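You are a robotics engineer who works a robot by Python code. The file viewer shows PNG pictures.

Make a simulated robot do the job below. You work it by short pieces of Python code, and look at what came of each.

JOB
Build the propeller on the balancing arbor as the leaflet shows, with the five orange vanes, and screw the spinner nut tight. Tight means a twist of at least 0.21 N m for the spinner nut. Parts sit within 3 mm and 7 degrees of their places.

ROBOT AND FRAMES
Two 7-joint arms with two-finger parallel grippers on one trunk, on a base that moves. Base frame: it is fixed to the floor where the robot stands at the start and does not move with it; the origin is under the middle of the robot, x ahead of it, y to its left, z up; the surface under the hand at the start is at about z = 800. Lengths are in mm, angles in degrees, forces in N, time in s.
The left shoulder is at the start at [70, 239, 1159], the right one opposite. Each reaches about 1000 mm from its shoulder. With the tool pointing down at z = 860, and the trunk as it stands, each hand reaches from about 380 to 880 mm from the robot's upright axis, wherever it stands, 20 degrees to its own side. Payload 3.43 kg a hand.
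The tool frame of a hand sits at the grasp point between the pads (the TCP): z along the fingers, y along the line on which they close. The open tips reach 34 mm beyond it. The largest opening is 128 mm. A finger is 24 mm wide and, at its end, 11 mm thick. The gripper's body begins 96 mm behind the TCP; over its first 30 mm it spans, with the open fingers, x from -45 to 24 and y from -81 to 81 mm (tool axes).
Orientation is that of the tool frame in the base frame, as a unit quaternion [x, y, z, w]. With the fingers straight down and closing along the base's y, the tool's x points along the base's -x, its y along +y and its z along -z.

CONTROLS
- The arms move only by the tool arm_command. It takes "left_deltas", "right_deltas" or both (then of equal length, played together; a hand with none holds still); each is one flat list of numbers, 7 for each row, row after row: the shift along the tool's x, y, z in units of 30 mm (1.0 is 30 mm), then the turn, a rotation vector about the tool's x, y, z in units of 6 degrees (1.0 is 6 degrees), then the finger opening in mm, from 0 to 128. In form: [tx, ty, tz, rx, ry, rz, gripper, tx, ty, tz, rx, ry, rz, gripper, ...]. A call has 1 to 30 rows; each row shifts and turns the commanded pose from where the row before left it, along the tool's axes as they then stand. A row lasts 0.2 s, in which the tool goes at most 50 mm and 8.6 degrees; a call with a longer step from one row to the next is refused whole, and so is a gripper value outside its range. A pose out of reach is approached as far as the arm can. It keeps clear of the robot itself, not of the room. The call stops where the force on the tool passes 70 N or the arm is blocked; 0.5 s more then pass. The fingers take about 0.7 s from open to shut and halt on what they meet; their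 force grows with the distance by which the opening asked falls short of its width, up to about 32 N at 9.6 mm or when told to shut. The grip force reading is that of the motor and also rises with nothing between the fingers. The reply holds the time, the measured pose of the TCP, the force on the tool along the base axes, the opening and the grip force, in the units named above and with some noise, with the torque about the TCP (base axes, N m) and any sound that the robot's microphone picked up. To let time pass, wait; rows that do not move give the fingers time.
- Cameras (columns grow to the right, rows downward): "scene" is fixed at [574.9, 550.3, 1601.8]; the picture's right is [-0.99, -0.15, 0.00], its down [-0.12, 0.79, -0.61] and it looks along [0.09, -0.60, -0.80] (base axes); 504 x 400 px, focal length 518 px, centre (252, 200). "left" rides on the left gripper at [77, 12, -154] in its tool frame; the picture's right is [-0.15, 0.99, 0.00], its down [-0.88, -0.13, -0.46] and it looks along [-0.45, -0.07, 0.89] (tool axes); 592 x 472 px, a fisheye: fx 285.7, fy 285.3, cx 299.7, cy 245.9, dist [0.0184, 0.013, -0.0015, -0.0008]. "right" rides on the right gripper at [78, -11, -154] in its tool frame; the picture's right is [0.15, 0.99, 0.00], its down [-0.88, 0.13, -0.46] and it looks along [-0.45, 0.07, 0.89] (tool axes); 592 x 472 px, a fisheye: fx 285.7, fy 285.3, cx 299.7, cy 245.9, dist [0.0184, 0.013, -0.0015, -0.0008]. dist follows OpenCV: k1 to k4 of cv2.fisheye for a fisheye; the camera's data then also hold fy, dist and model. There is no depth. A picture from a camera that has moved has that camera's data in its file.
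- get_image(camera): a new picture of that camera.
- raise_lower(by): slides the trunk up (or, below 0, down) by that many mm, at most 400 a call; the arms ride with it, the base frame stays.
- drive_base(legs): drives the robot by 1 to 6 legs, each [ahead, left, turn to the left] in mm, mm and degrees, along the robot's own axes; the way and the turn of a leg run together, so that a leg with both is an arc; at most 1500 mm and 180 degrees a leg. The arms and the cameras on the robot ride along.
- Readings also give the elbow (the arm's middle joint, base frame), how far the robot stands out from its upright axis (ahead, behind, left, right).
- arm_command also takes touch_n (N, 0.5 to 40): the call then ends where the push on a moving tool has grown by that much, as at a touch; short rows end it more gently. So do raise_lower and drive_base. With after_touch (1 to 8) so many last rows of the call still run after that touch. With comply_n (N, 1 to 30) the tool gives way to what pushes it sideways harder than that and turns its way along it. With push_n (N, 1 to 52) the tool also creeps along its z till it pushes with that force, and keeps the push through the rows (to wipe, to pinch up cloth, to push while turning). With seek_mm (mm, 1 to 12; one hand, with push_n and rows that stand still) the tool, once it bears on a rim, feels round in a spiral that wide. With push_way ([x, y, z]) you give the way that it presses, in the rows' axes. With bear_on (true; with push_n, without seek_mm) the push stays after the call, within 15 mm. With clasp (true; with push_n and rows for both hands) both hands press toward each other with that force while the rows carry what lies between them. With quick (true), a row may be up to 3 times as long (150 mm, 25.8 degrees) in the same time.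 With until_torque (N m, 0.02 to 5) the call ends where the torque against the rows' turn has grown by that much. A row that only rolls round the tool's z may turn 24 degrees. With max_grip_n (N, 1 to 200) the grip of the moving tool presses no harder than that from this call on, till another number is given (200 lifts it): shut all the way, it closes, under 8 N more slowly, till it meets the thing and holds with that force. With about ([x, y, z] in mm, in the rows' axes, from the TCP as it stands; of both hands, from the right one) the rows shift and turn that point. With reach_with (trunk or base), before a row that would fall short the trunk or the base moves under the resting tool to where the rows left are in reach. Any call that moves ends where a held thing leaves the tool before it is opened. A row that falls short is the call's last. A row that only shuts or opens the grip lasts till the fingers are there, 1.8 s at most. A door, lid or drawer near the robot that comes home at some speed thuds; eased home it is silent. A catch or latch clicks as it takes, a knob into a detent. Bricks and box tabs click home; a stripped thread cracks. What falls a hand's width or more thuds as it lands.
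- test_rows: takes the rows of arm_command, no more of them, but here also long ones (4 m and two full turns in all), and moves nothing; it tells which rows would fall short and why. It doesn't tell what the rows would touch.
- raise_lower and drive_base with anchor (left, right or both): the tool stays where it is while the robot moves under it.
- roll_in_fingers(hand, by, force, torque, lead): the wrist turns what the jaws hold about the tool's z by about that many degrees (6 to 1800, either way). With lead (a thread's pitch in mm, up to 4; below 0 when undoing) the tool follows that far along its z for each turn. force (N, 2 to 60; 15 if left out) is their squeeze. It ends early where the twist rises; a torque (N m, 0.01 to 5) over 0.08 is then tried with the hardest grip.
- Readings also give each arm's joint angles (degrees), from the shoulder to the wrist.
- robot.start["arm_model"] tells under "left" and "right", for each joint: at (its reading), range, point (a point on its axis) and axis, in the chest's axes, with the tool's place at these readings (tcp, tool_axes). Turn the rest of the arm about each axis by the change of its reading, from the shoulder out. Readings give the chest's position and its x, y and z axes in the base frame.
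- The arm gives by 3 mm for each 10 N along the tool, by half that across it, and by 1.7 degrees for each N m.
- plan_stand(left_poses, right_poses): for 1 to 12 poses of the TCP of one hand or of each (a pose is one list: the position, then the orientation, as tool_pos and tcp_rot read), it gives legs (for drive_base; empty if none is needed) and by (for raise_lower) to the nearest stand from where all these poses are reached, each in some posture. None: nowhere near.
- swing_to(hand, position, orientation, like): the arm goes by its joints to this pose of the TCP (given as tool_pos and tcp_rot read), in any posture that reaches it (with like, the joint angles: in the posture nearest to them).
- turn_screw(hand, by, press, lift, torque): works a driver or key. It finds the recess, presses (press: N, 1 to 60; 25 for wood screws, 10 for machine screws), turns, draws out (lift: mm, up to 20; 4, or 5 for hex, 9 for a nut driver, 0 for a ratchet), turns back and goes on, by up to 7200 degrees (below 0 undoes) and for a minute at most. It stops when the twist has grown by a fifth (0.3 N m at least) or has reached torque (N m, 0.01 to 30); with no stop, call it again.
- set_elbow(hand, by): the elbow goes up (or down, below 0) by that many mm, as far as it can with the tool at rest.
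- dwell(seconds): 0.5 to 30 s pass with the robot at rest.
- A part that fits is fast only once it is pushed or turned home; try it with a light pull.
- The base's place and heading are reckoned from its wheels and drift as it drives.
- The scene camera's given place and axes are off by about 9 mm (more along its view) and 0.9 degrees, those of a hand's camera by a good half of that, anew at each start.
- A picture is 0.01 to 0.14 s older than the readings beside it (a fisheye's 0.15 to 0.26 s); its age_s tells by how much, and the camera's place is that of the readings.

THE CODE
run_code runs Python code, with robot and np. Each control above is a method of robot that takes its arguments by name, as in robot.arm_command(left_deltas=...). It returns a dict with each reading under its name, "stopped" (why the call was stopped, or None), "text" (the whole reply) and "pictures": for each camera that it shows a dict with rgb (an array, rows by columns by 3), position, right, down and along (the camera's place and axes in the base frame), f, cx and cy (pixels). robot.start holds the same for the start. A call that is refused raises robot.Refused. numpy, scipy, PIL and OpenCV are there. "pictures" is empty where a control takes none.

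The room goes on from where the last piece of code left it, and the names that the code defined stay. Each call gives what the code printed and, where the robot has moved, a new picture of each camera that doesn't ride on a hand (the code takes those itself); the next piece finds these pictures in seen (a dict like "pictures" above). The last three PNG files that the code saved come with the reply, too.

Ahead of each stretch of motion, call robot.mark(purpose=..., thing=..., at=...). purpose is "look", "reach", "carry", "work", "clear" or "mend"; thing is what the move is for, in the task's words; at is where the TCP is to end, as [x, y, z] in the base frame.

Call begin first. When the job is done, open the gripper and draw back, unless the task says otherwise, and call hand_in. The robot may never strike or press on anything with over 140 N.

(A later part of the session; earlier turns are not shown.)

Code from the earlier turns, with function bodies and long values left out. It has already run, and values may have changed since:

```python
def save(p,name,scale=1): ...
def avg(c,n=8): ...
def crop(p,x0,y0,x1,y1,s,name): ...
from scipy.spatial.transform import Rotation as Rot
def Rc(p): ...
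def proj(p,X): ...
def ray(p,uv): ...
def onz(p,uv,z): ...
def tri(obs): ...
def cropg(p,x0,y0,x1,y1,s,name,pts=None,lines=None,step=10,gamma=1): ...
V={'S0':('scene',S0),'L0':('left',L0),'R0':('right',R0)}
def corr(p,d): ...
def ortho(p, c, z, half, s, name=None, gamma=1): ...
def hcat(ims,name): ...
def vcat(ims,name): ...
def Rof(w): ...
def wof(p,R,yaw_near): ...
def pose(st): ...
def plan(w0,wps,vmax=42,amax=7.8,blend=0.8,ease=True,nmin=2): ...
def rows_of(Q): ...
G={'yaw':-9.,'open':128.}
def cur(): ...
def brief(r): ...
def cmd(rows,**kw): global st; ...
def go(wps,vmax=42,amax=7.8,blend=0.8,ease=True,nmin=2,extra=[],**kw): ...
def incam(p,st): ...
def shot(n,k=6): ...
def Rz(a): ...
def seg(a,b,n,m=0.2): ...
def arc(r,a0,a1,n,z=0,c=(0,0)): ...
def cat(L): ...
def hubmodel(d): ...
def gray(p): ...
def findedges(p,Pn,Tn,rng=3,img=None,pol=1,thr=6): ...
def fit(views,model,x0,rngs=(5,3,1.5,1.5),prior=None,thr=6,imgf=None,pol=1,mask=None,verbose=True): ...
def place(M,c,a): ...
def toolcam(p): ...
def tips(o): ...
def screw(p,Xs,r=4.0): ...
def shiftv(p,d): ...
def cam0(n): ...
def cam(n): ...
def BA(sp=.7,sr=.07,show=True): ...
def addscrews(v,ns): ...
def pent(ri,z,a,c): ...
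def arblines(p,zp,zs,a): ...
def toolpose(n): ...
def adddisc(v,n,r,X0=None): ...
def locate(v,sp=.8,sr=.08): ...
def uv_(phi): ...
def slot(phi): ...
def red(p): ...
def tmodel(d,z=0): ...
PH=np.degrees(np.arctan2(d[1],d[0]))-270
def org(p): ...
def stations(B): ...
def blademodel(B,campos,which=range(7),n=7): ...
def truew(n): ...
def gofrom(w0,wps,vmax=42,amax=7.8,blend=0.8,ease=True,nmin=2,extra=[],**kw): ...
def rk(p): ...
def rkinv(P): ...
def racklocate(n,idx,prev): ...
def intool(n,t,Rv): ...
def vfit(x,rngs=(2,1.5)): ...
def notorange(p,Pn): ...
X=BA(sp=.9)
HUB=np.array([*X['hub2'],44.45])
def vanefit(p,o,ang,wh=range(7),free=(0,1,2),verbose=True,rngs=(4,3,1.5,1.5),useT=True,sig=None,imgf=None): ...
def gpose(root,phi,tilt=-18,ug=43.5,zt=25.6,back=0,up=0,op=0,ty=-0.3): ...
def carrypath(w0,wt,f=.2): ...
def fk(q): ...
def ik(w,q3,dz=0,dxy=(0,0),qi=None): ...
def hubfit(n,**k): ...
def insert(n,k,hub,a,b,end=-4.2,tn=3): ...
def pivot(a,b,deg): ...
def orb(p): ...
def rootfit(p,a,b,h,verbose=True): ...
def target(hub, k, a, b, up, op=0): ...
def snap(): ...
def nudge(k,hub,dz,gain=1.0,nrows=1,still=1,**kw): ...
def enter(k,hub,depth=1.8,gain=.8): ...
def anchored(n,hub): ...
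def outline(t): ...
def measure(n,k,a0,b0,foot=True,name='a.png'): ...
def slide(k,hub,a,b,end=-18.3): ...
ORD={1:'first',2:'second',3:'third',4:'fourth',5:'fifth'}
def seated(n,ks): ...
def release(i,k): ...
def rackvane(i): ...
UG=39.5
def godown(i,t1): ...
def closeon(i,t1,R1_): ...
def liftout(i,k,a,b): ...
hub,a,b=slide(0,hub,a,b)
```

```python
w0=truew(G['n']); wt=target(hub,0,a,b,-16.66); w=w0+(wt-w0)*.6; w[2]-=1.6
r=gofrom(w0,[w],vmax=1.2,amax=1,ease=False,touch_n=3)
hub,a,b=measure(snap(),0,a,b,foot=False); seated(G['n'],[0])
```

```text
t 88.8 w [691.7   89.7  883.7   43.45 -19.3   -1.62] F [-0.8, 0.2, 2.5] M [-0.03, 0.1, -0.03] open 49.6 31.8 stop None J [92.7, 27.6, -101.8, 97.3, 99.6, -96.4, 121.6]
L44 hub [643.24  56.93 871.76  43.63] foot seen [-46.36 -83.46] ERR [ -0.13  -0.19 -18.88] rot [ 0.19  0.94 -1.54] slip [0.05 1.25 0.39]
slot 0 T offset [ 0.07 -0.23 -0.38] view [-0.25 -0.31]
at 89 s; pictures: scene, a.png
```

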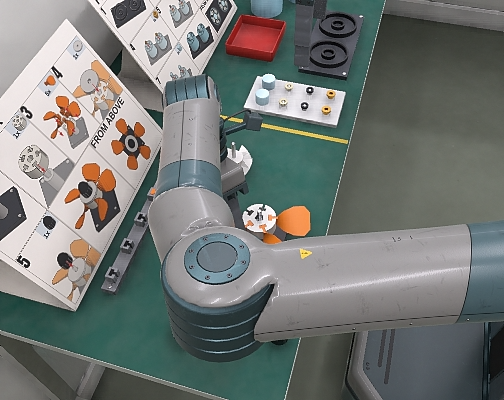

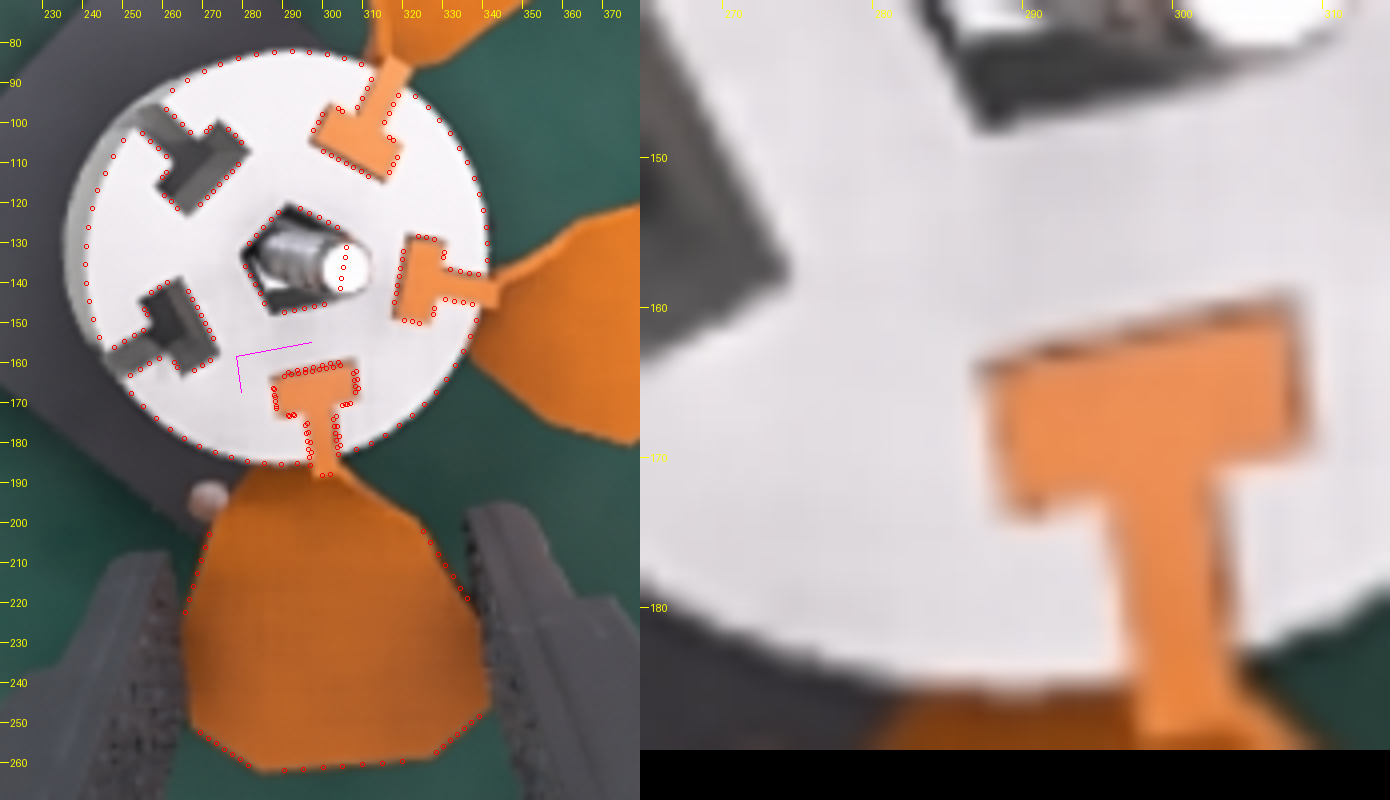

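```python
def torack(i,rise=40):
    w0=truew(G['n']); g=gpose(X[f'T{i}'],PH,ug=UG,op=59)
    robot.mark(purpose="reach",thing=ORD[i]+" orange vane",at=[float(x) for x in g[:3]])
    w1=w0.copy(); w1[:3]-=Rof(w0)[:,2]*22; w2=w1+[0,0,rise,0,0,0,0]
    w4=gpose(X[f'T{i}'],PH,ug=UG,back=55,op=59); w3=w2+(w4-w2)*.6; w3[2]=w2[2]-5
    r=gofrom(w0,[w1,w2,w3,w4,gpose(X[f'T{i}'],PH,ug=UG,back=15,op=59)],vmax=36,amax=8.3,blend=.6)
    return rackvane(i)
release(3,0)
t1,R1_=torack(4)
```

```text
t 89.4 w [691.    91.7  882.1   43.45 -19.3   -1.62] F [-0.1, -0.4, -0.1] M [0.02, 0.01, 0.02] open 58.5 0.1 stop None J [92.6, 27.7, -101.8, 97.2, 99.6, -96.4, 121.5]
slot 0 T offset [ 0.21 -0.21 -0.32] view [-0.24 -0.32]
t 97.1 w [ 817.4    10.1   862.5  -188.83  -18.24    0.02] F [-0.1, 0.6, -0.1] M [0.0, 0.0, 0.03] open 58.5 0.0 stop None J [86.5, 29.3, -95.1, 80.8, 99.8, -68.6, -131.0]
fit [ 0.64  0.6  -2.23  0.19] n 70 med 0.123
L46 vane-map [ 0.13 -1.69 -2.23] [ 818.19   10.2   860.78 -188.89  -18.31    0.02   59.  ] in tool [-11.54   1.16  44.74]
at 97 s; pictures: scene, b.png, a.png
```

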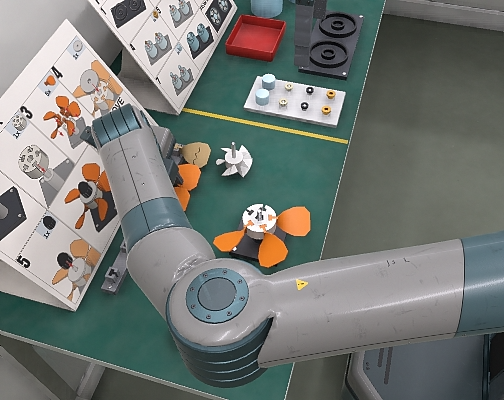

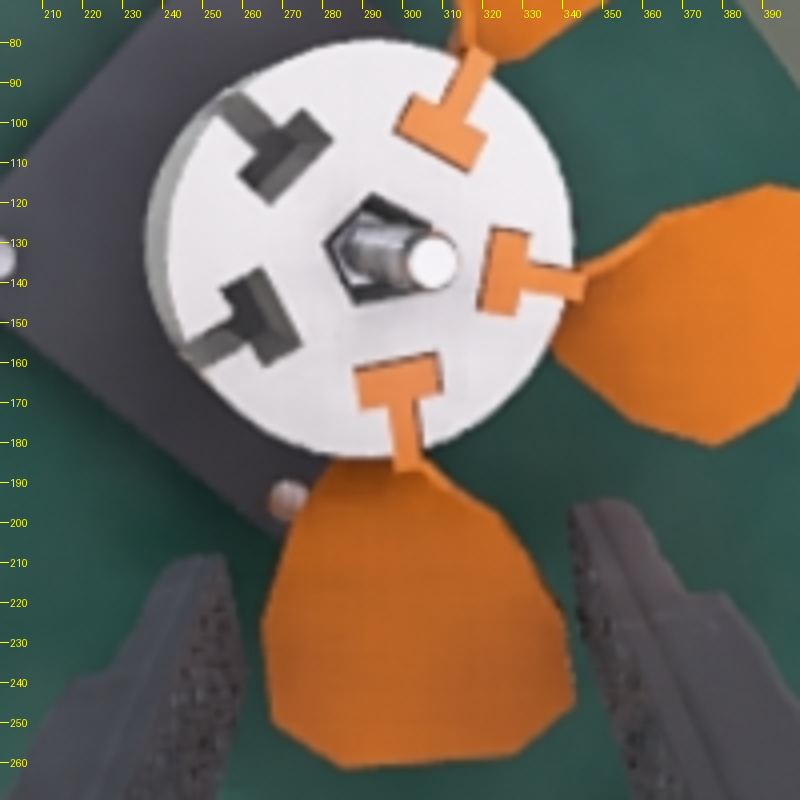

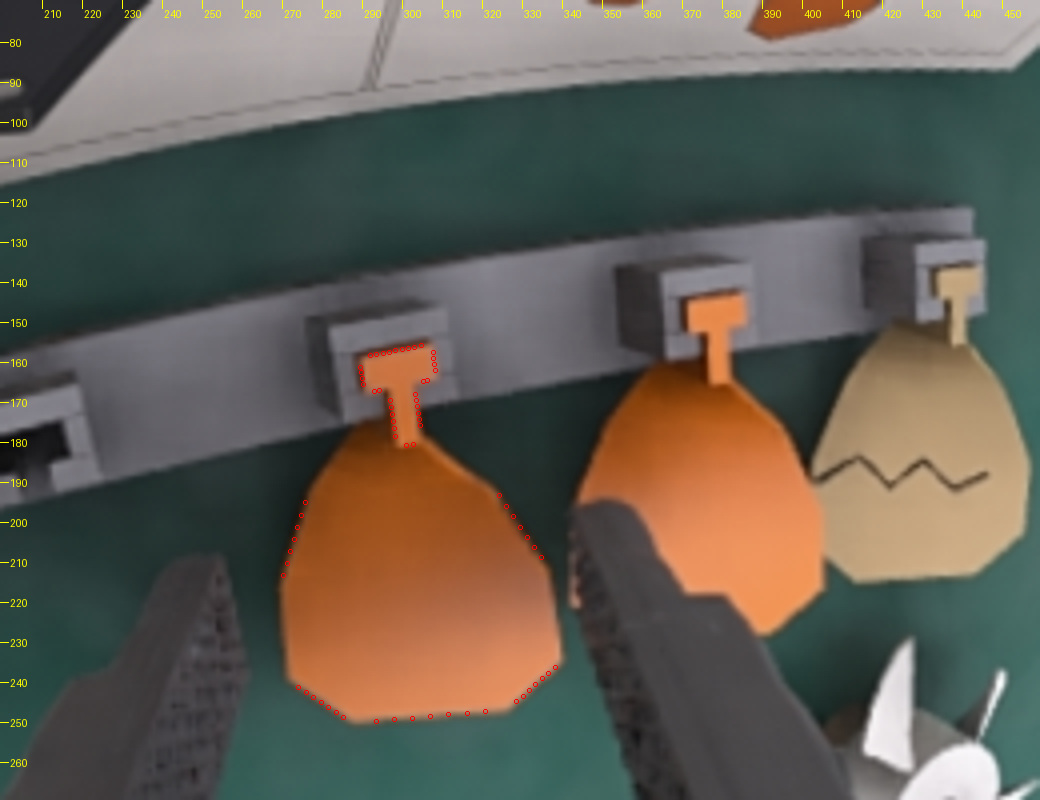

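```python
def godown(i,t1):
    r=gofrom(truew(G['n']),[gpose(t1,PH,ug=UG,back=13,op=58,ty=-.6),gpose(t1,PH,ug=UG,back=.4,op=55,ty=-.6)],vmax=6,blend=.4,extra=[[0,0,0,0,0,0,55]])
    return rackvane(i)
def closeon(i,t1,R1_):
    c=intool(G['n'],t1+R1_@[50,0,-11.5],R1_)[0]; d=c-[0,.6,25.2]; d[0]=0; d[1]*=.8
    assert np.abs(d).max()<3
    r=cmd([[*(d/30),0,0,0,55]]+[[0]*7]*3); brief(r); print(r.get('left_mean force'))
    t,R=rackvane(i); n=G['n']
    tv,Rv=intool(n,t,Rz(PH)); a,b,_=vanefit(toolcam(V[n][1]),tv,Rv,wh=[0,2,3,4,6],free=range(6),sig=[30]*6)
    return a,b
t1,R1_=godown(4,t1)
a,b=closeon(4,t1,R1_)
```

```text
t 98.8 w [ 815.5     4.3   845.   -189.18  -18.1     0.41] F [0.2, 0.1, 0.5] M [0.05, -0.01, -0.01] open 55.6 0.0 stop None J [85.1, 28.6, -95.3, 80.4, 98.4, -67.4, -131.0]
fit [-0.09 -0.08  0.2   0.28] n 66 med 0.116
L47 vane-map [-0.53 -1.25  0.2 ] [ 815.72    3.93  844.21 -189.32  -18.17    0.24   55.  ] in tool [-10.81   0.8   24.54]
t 99.9 w [ 816.1     3.9   845.2  -189.4   -17.89   -0.03] F [-0.6, -0.6, -0.3] M [0.0, -0.03, -0.03] open 49.1 31.8 stop None J [85.8, 28.3, -96.3, 80.2, 99.3, -67.1, -131.2]
[0.3, 0.02, -0.24]
fit [-0.08 -0.06  0.19  0.19] n 66 med 0.1
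L48 vane-map [-0.82 -0.31  0.19] [ 815.33    4.36  844.04 -189.27  -17.98    0.05    0.  ] in tool [-10.71   0.35  24.24]
fit [ 0.25  0.4  -1.29  1.25 -0.54 -0.72] n 76 med 0.077
at 100 s; pictures: scene, a.png
```

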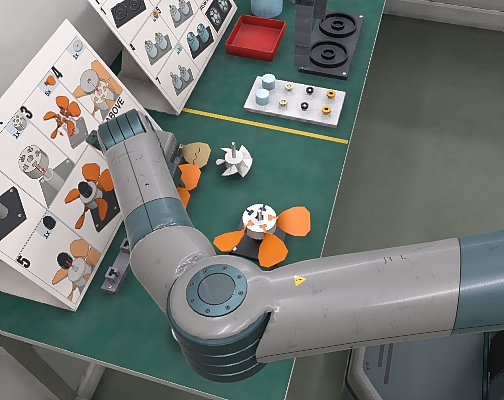

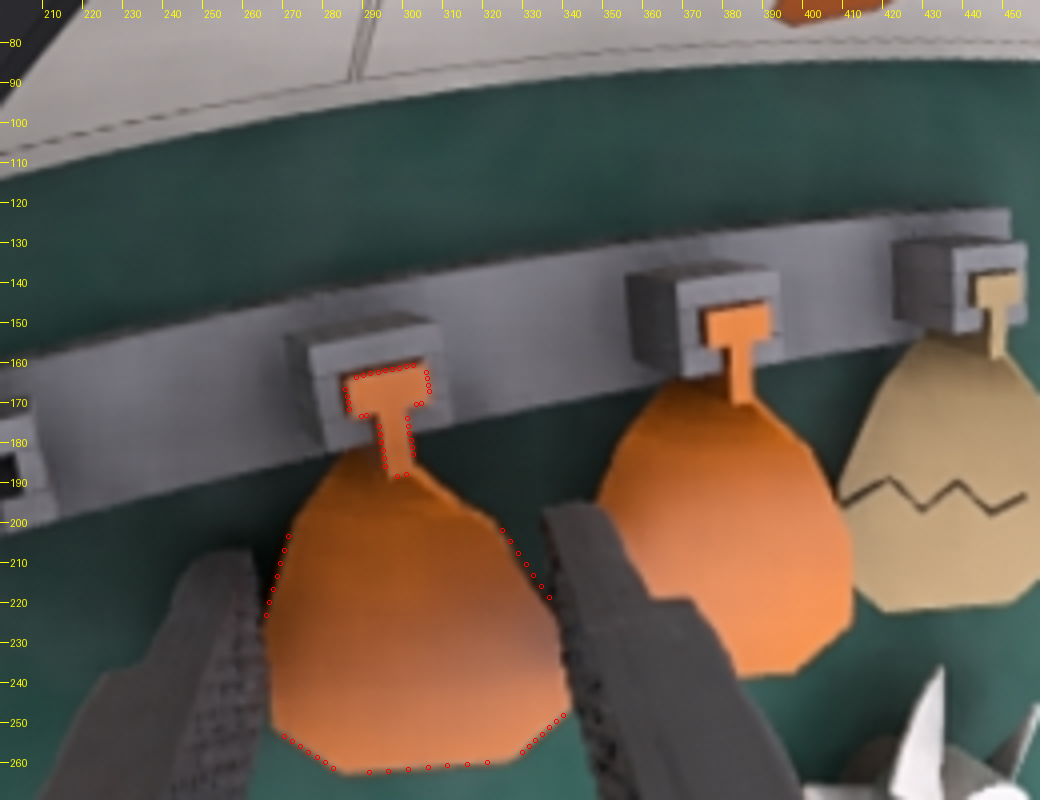

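```python
HUB[:3]=[642.5,55.8,871.6]
def carry(i,k,a,b):
    b_=b; r,a,b=liftout(i,k,a,b)
    assert not r['stopped'] and np.degrees(Rot.from_matrix(b_.T@b).magnitude())<4
    w0=truew(G['n']); wt=target(HUB,k,a,b,7); u,v=uv_(HUB[3]-72*k)
    m2=wt.copy(); m2[:3]+=u*10+[0,0,16]; m2[3]-=8
    w1=w0+[0,0,25,0,0,0,0]; m1=w1+(m2-w1)*.3; m1[2]=m2[2]+4
    r=gofrom(w0,[w1,m1,m2,wt],vmax=30,amax=8.3,blend=.6)
    return measure(snap(),k,a,b)
hub,a,b=carry(4,1,a,b)
```

```text
t 101.7 w [ 815.9     3.9   871.3  -189.29  -17.89   -0.05] F [-0.4, 0.3, 0.1] M [0.01, 0.0, 0.01] open 49.1 31.8 stop None J [87.5, 28.8, -95.1, 81.1, 100.2, -69.2, -130.5]
fit [ 0.15  0.07 -0.15 -0.66 -0.02  0.4 ] n 67 med 0.066
t 106.7 w [690.6   19.3  907.   -28.02 -18.14  -1.88] F [0.5, 0.0, -0.2] M [-0.01, -0.01, 0.0] open 49.1 31.6 stop None J [96.8, 20.0, -102.3, 107.5, 84.4, -94.7, 68.1]
L50 hub [642.41  54.72 871.82  43.82] foot seen [-1.14 -0.63] ERR [2.49 0.41 5.2 ] rot [ 1.35 -0.69 -1.07] slip [ 0.91 -0.52 -0.78]
at 107 s; pictures: scene, b.png, a.png
```

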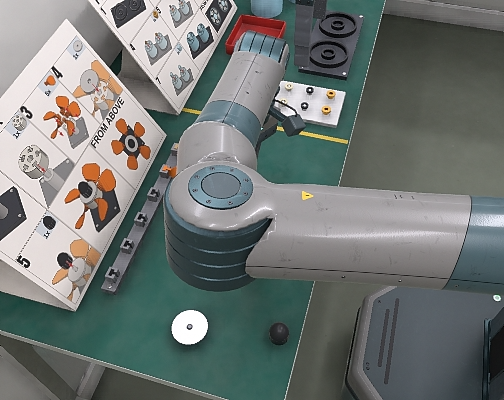

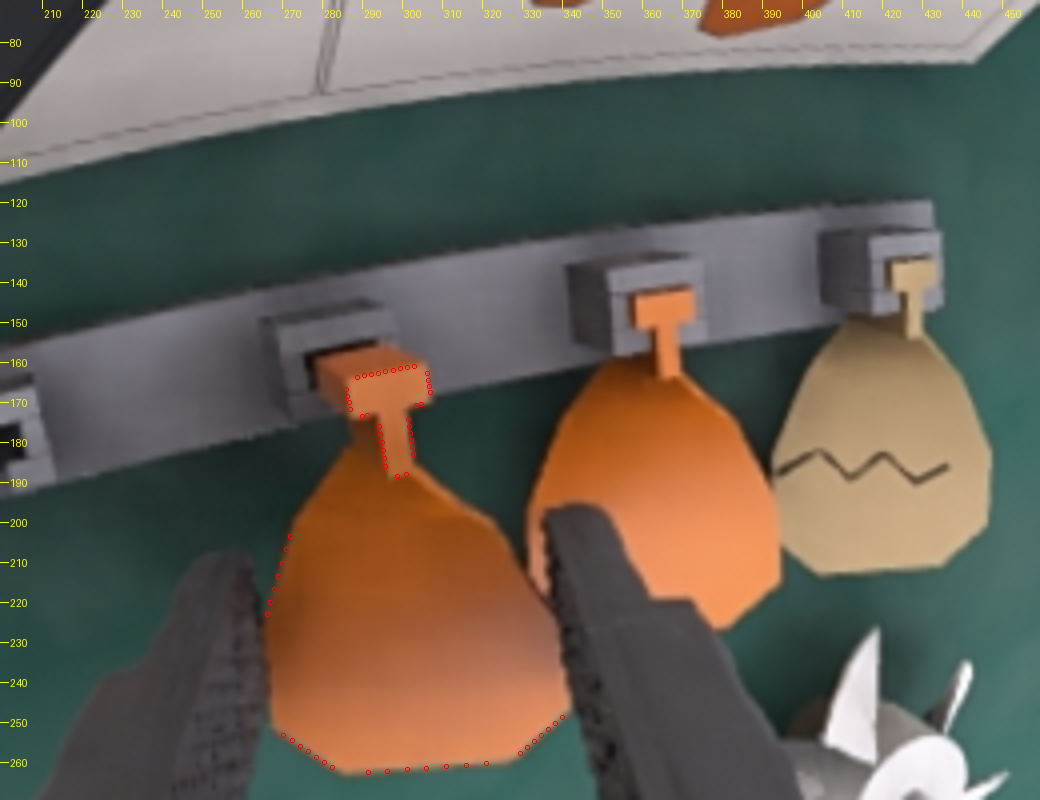

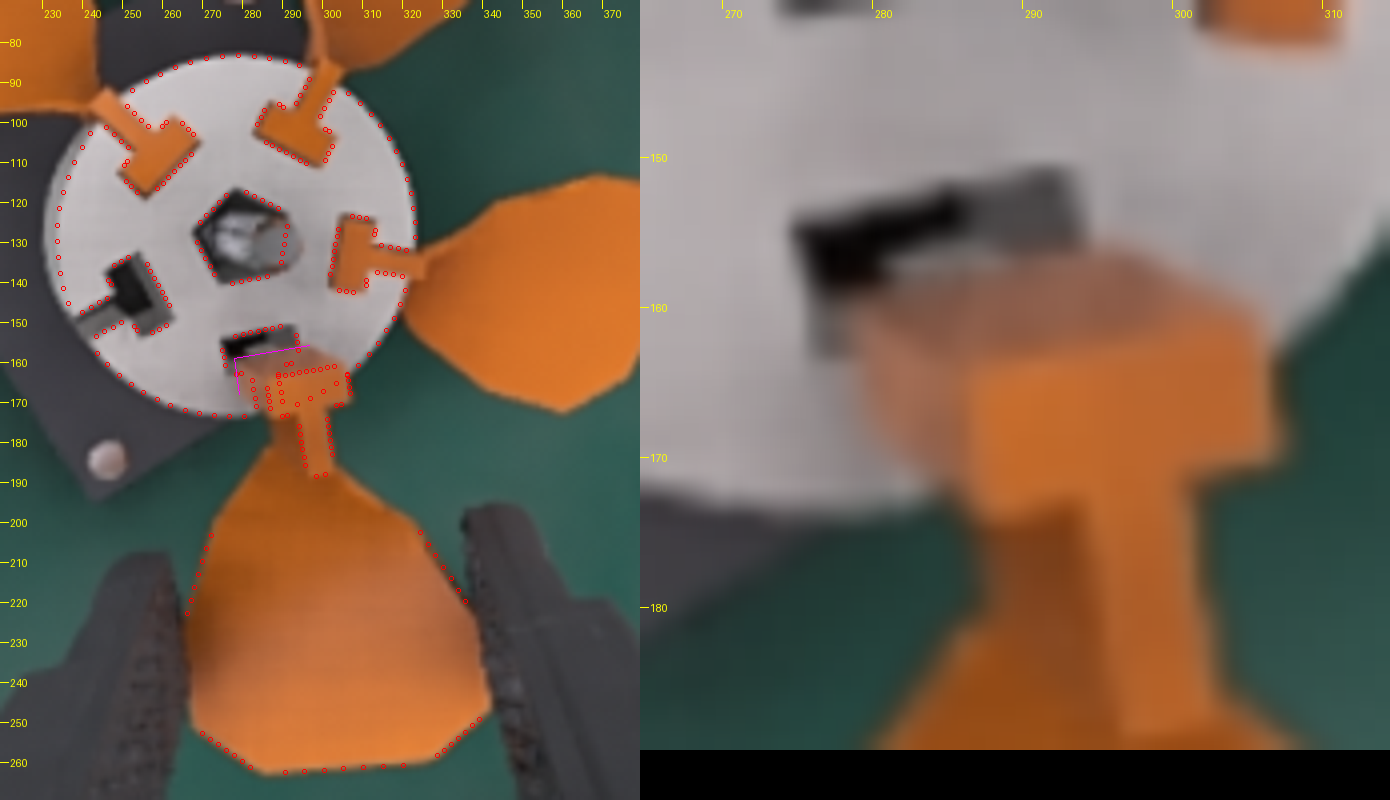

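```python
def align(k,hub,a,b,up,gr=.65):
    w0=truew(G['n']); wt=target(hub,k,a,b,up); f=a+b@G['foot']; P_=wt[:3]+Rof(wt)@f
    w=w0+(wt-w0)*gr; w[:3]=P_-Rof(w)@f
    gofrom(w0,[w],vmax=3,ease=False,extra=[[0]*7])
    return measure(snap(),k,a,b)
hub,a,b=align(1,hub,a,b,1.3)
```

```text
t 107.4 w [689.9   21.2  903.6  -27.28 -17.41  -1.93] F [-1.1, -0.8, -0.9] M [0.03, 0.05, 0.01] open 49.1 31.3 stop None J [96.3, 20.5, -102.2, 107.7, 84.5, -94.3, 68.5]
L51 hub [641.56  55.43 871.56  43.56] foot seen [-1.26 -0.64] ERR [ 0.24 -0.08  1.42] rot [ 0.44 -0.43 -0.05] slip [-0.06 -0.06  0.05]
at 107 s; pictures: scene, a.png
```

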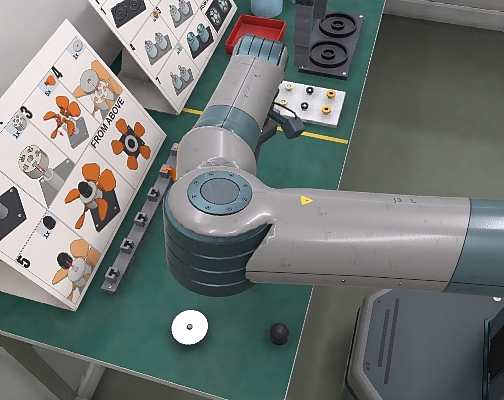

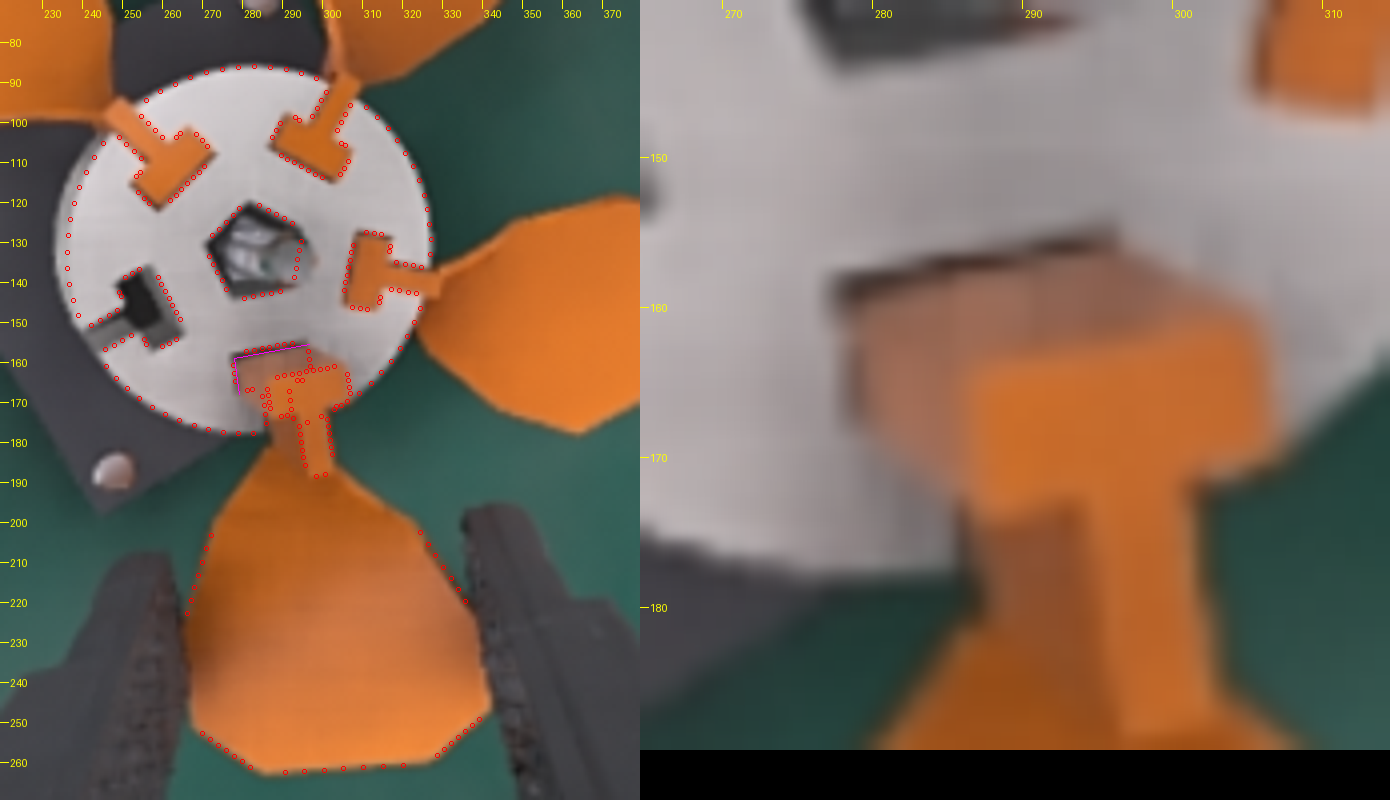

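```python
enter(1,hub,depth=2.6,gain=.8)
hub,a,b=measure(snap(),1,a,b,foot=False)
```

```text
t 108.4 w [690.5   22.3  901.7  -27.4  -17.38  -1.8 ] F [1.8, 0.7, 0.3] M [0.01, -0.04, -0.02] open 49.1 32.1 stop None J [95.9, 20.4, -102.4, 107.6, 84.1, -94.1, 68.6]
L52 hub [641.39  54.68 872.08  43.2 ] foot seen [-0.35  0.2 ] ERR [-0.55 -0.39 -3.15] rot [ 0.36 -0.38  0.44] slip [-0.14 -0.02  0.11]
at 108 s; pictures: scene, a.png
```

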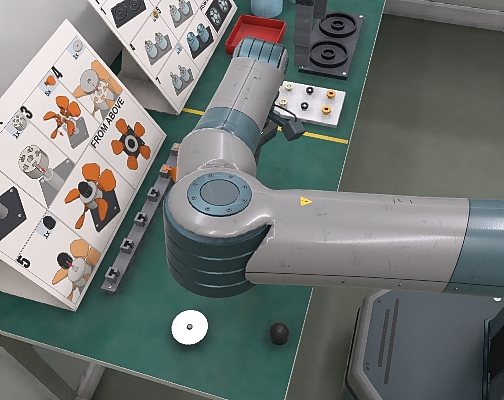

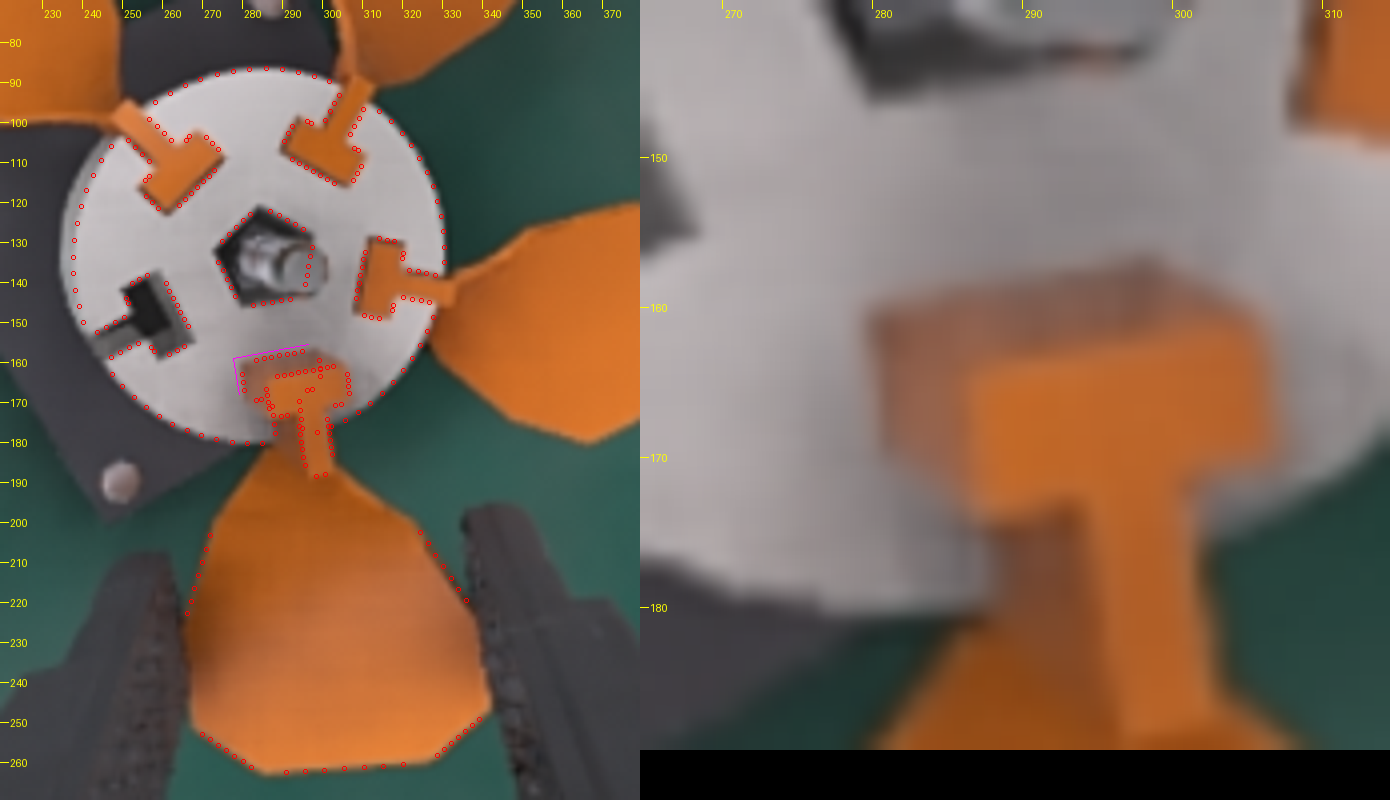

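```python
def slide(k,hub,a,b,end=-19):
    r=nudge(k,hub,-10-G['err'][2],gain=.8,nrows=3,still=0,touch_n=3.5)
    hub,a,b=measure(snap(),k,a,b,foot=False)
    if r['stopped'] or np.linalg.norm(G['slip'])>1.5: return hub,a,b
    r=nudge(k,hub,end-G['err'][2],gain=.6,nrows=4,still=0,touch_n=3.5)
    o=measure(snap(),k,a,b,foot=False); seated(G['n'],[k]); return o
hub,a,b=slide(1,hub,a,b)
```

```text
t 109.5 w [690.    21.2  893.7  -27.4  -17.38  -1.8 ] F [0.7, 0.3, 0.2] M [0.02, -0.02, 0.01] open 49.1 31.9 stop None J [95.3, 20.3, -102.7, 107.4, 83.4, -93.8, 68.7]
L53 hub [642.01  54.25 871.17  43.31] foot seen [  0.2  -11.57] ERR [-0.08 -0.5  -9.33] rot [ 0.3  -0.53  0.32] slip [-0.01 -0.07  0.05]
t 110.7 w [689.8   23.   884.6  -27.4  -17.38  -1.8 ] F [1.3, 1.1, 2.0] M [0.03, -0.01, -0.03] open 49.1 31.7 stop None J [94.6, 20.3, -103.1, 107.3, 82.6, -93.4, 68.7]
L54 hub [643.49  55.07 872.56  42.96] foot seen [ -5.93 -16.79] ERR [ -0.5   -0.22 -18.66] rot [ 0.25 -0.12  0.7 ] slip [-0.06  0.39  0.1 ]
slot 1 T offset [-0.23 -0.08  1.18] view [-0.24 -0.27]
at 111 s; pictures: scene, a.png
```

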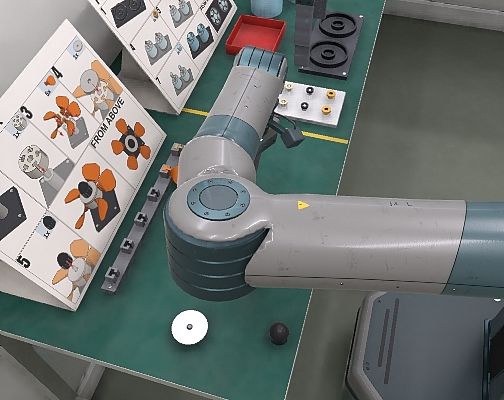

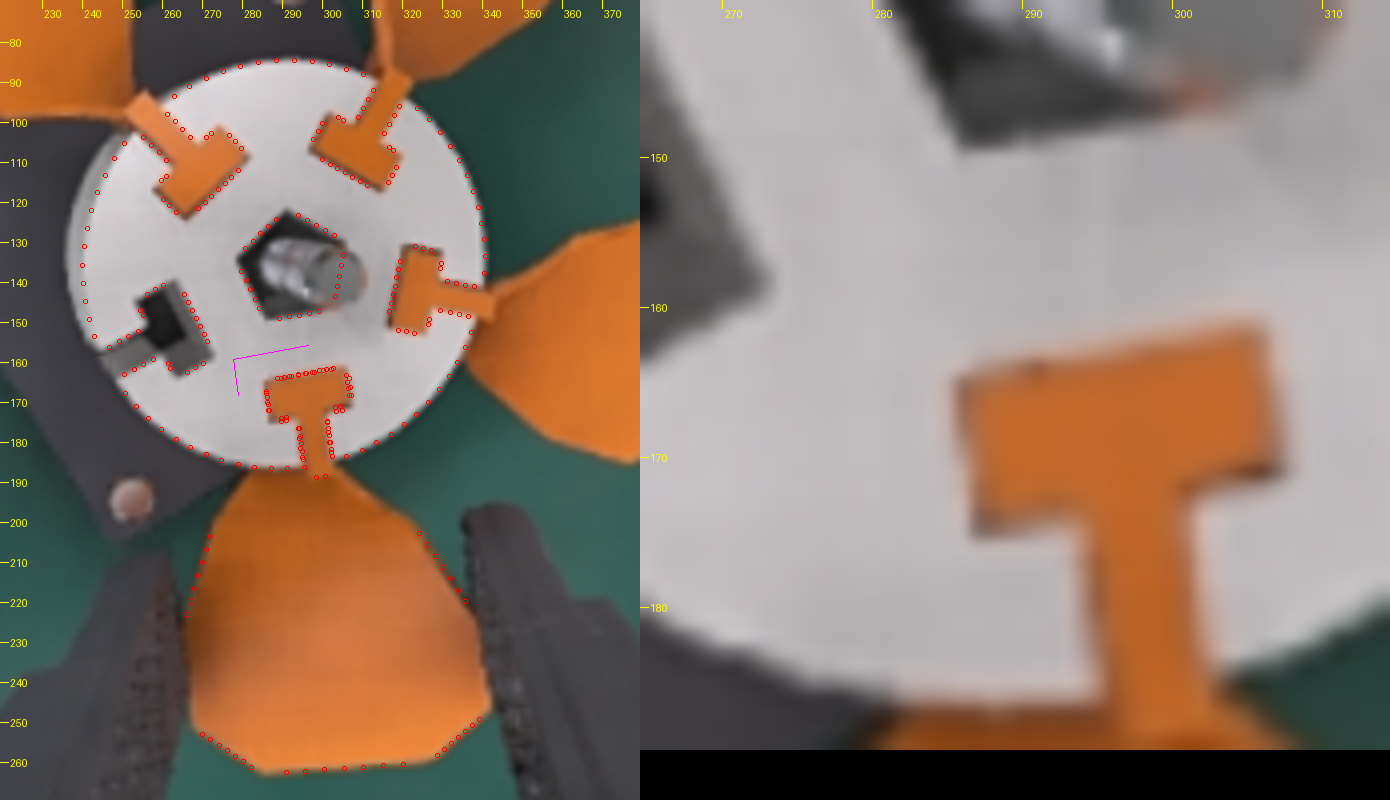

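```python
release(4,1)
t1,R1_=torack(5)
```

```text
t 111.2 w [690.4   22.7  882.1  -26.92 -17.51  -1.49] F [0.9, -0.1, 0.7] M [-0.03, -0.02, 0.0] open 58.9 0.0 stop None J [94.5, 20.3, -103.1, 107.2, 82.6, -93.4, 69.1]
slot 1 T offset [ 0.24 -0.16  0.32] view [-0.24 -0.28]
t 116.8 w [ 808.    -48.8   860.1  -189.41  -18.23    0.12] F [0.0, 0.8, 0.1] M [-0.02, -0.02, -0.01] open 58.9 0.1 stop None J [85.9, 23.0, -94.4, 78.6, 98.0, -68.3, -127.0]
fit [ 0.45  0.4  -1.51  0.18] n 70 med 0.095
L56 vane-map [ 0.13 -0.68 -1.51] [ 808.38  -49.33  858.34 -189.36  -18.22    0.08   59.  ] in tool [-11.44   1.02  41.33]
at 117 s; pictures: scene, b.png, a.png
```

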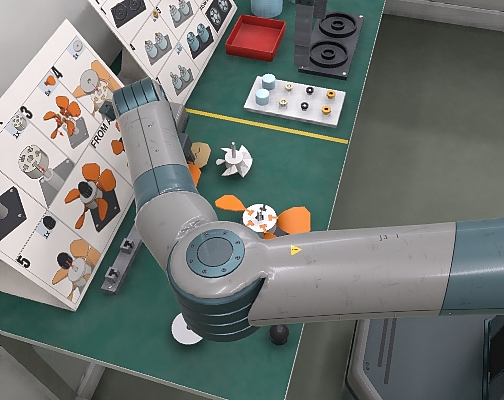

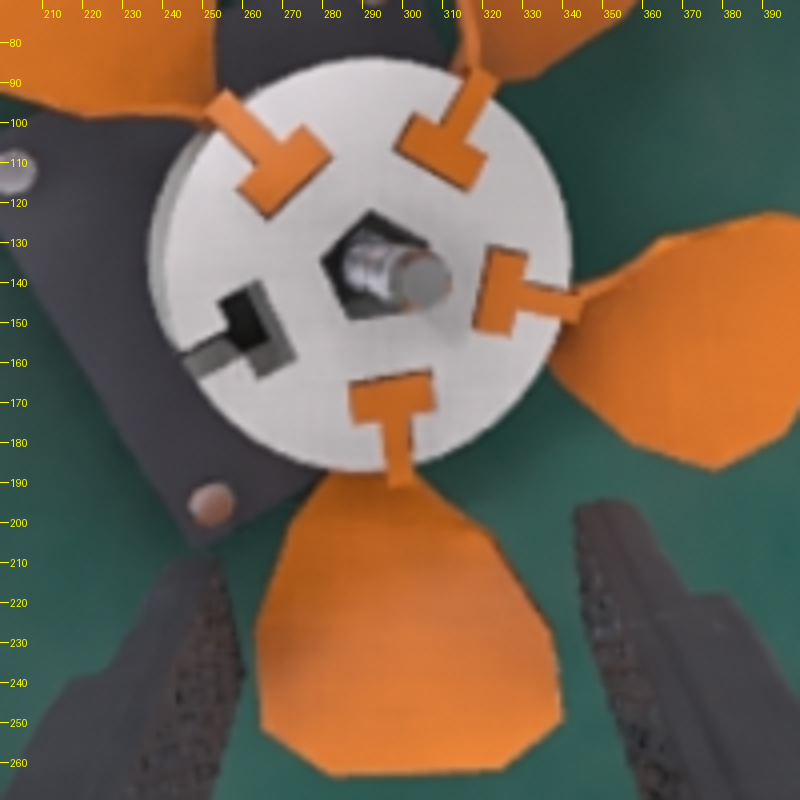

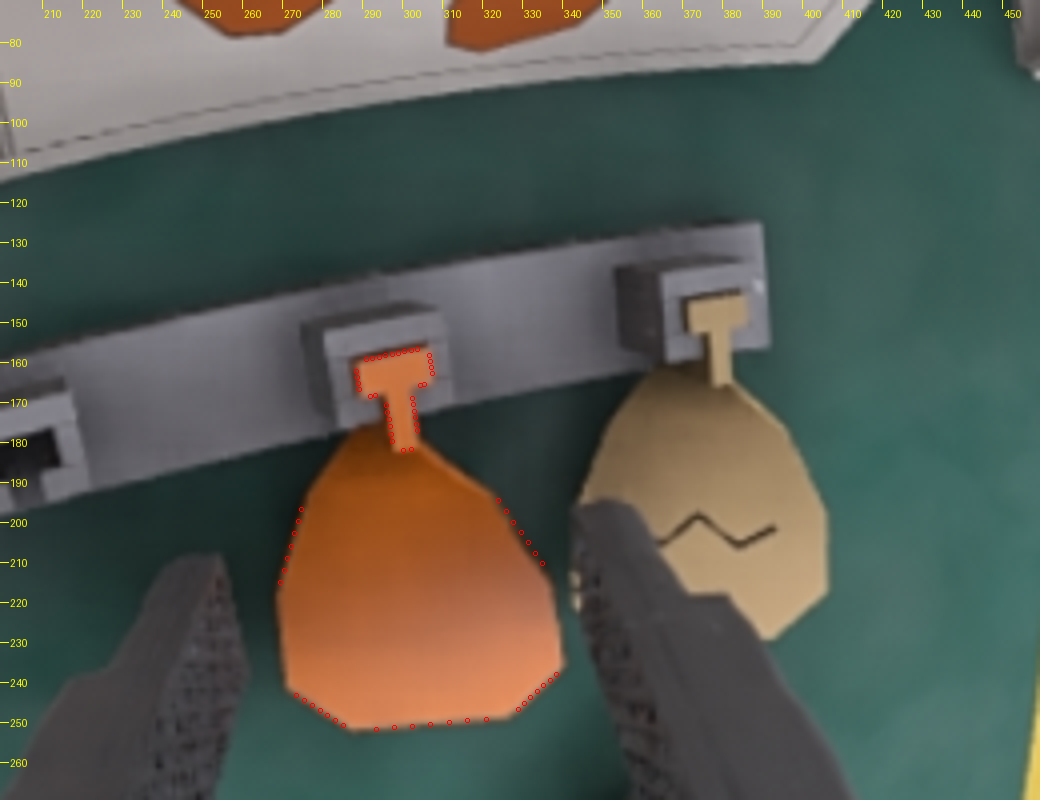

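```python
UG=42.5
t1,R1_=godown(5,t1)
a,b=closeon(5,t1,R1_)
```

```text
t 118.1 w [ 802.4   -53.5   846.4  -188.82  -18.1     0.13] F [-1.2, -0.5, -0.4] M [0.02, 0.02, 0.03] open 56.0 0.1 stop None J [84.8, 22.6, -94.7, 78.9, 96.9, -67.3, -125.7]
fit [ 0.52  0.48 -1.93  0.29] n 69 med 0.105
L57 vane-map [-0.28 -0.88 -1.93] [ 803.4   -54.48  845.66 -188.75  -18.21    0.06   55.  ] in tool [-7.8  -0.49 27.93]
t 119.2 w [ 804.1   -53.8   844.4  -189.06  -18.34    0.18] F [0.7, -0.5, 2.9] M [-0.03, -0.01, -0.02] open 49.2 32.0 stop None J [84.6, 22.6, -94.6, 78.9, 96.7, -67.1, -125.9]
[0.31, -0.32, 2.69]
fit [ 0.12 -0.03 -0.48  0.99] n 67 med 0.167
L58 vane-map [ 0.47 -0.19 -0.48] [ 803.7   -54.23  844.03 -188.89  -18.35    0.23    0.  ] in tool [-7.47  0.56 25.04]
fit [ 0.08  0.18 -0.47  2.09 -0.09 -0.13] n 76 med 0.086
at 119 s; pictures: scene, a.png
```

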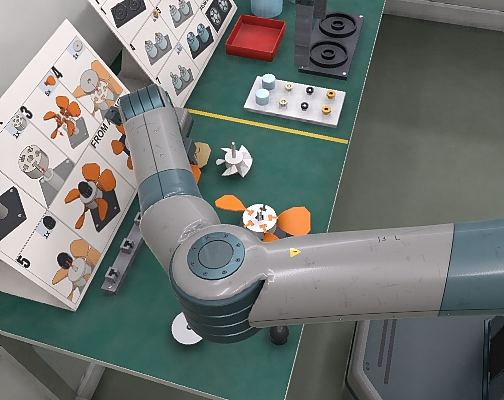

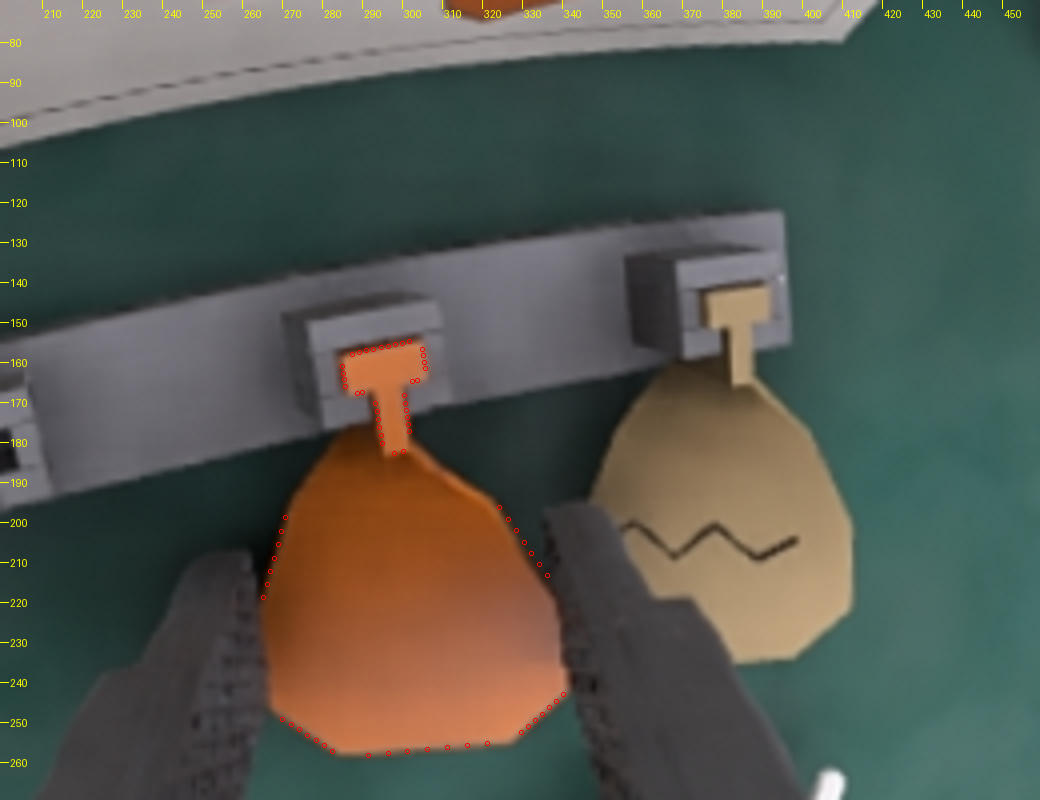

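```python
hub,a,b=carry(5,2,a,b)
```

```text
t 121.1 w [ 803.    -54.6   869.   -188.95  -18.24    0.04] F [-0.1, -0.3, -0.4] M [-0.02, 0.02, -0.04] open 49.2 32.1 stop None J [87.1, 22.7, -94.7, 79.4, 98.8, -68.6, -125.5]
fit [-0.04  0.09 -0.11 -0.72 -0.25  0.36] n 67 med 0.07
t 124.4 w [ 623.2    -4.4   907.5  -100.6   -17.5    -1.81] F [0.3, 0.1, 0.4] M [-0.01, 0.0, -0.03] open 49.2 31.9 stop None J [96.2, 26.4, -101.1, 128.7, 71.1, -81.8, 13.1]
L60 hub [642.26  55.26 871.17  43.78] foot seen [-1.15 -0.47] ERR [ 0.37 -0.39  4.54] rot [ 0.79 -0.62 -1.43] slip [ 0.73 -0.56 -0.65]
at 124 s; pictures: scene, b.png, a.png
```

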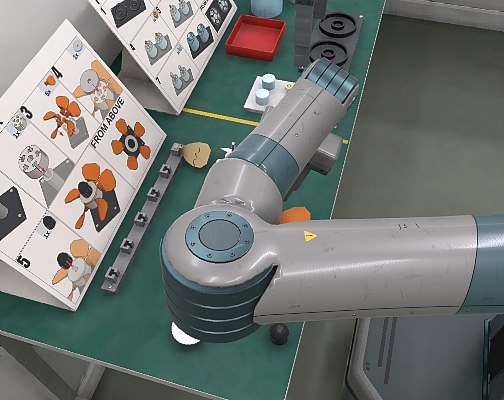

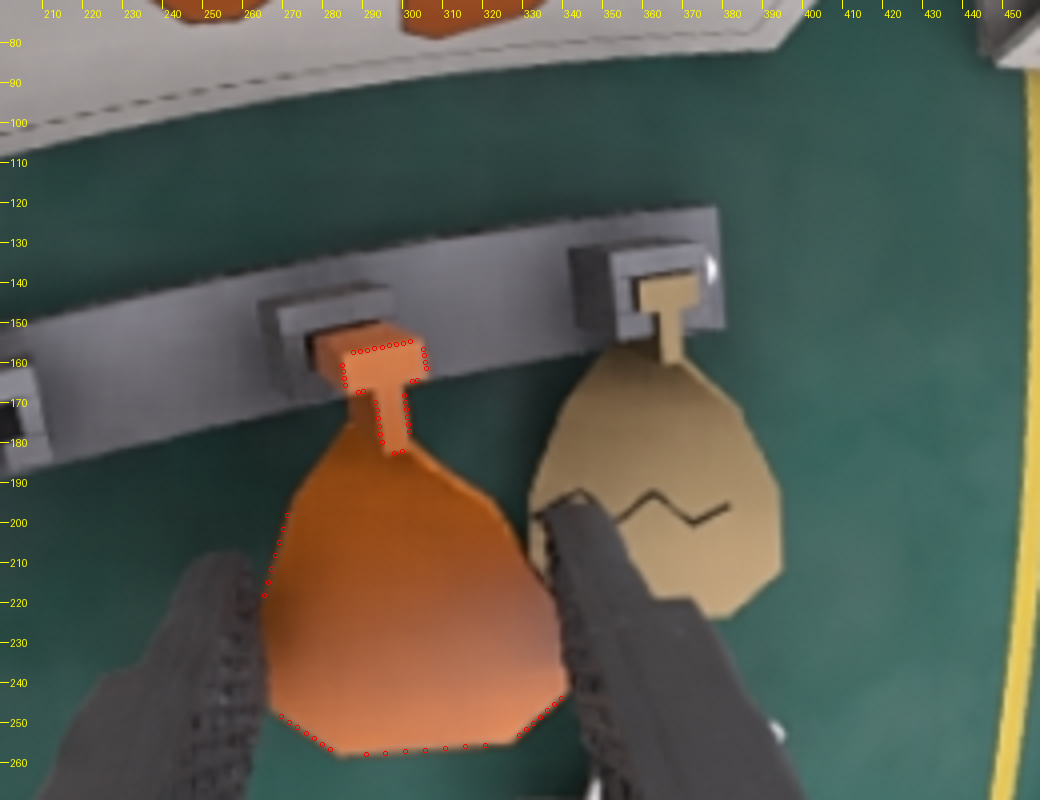

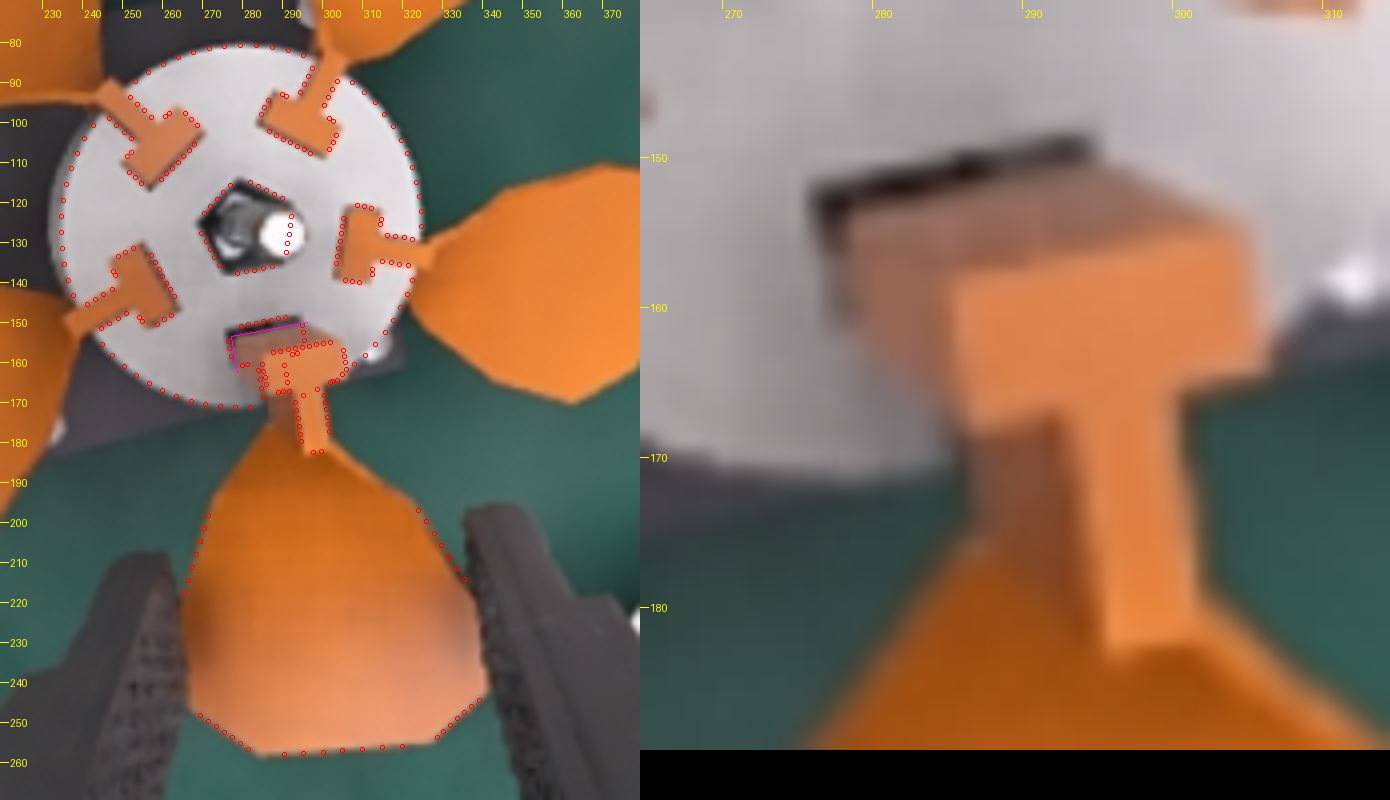

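```python
hub,a,b=align(2,hub,a,b,1.1,gr=.6)
```

```text
t 125.3 w [ 623.5    -3.3   904.8  -100.26  -16.93   -1.26] F [-0.3, -0.4, 0.5] M [0.03, -0.05, -0.02] open 49.2 31.9 stop None J [96.0, 26.1, -101.3, 128.1, 71.6, -82.0, 13.1]
L61 hub [642.12  53.15 871.19  43.28] foot seen [-0.93 -0.47] ERR [-0.63 -0.34  2.07] rot [ 0.01 -0.13 -0.2 ] slip [-0.17 -0.06  0.13]
at 125 s; pictures: scene, a.png
```

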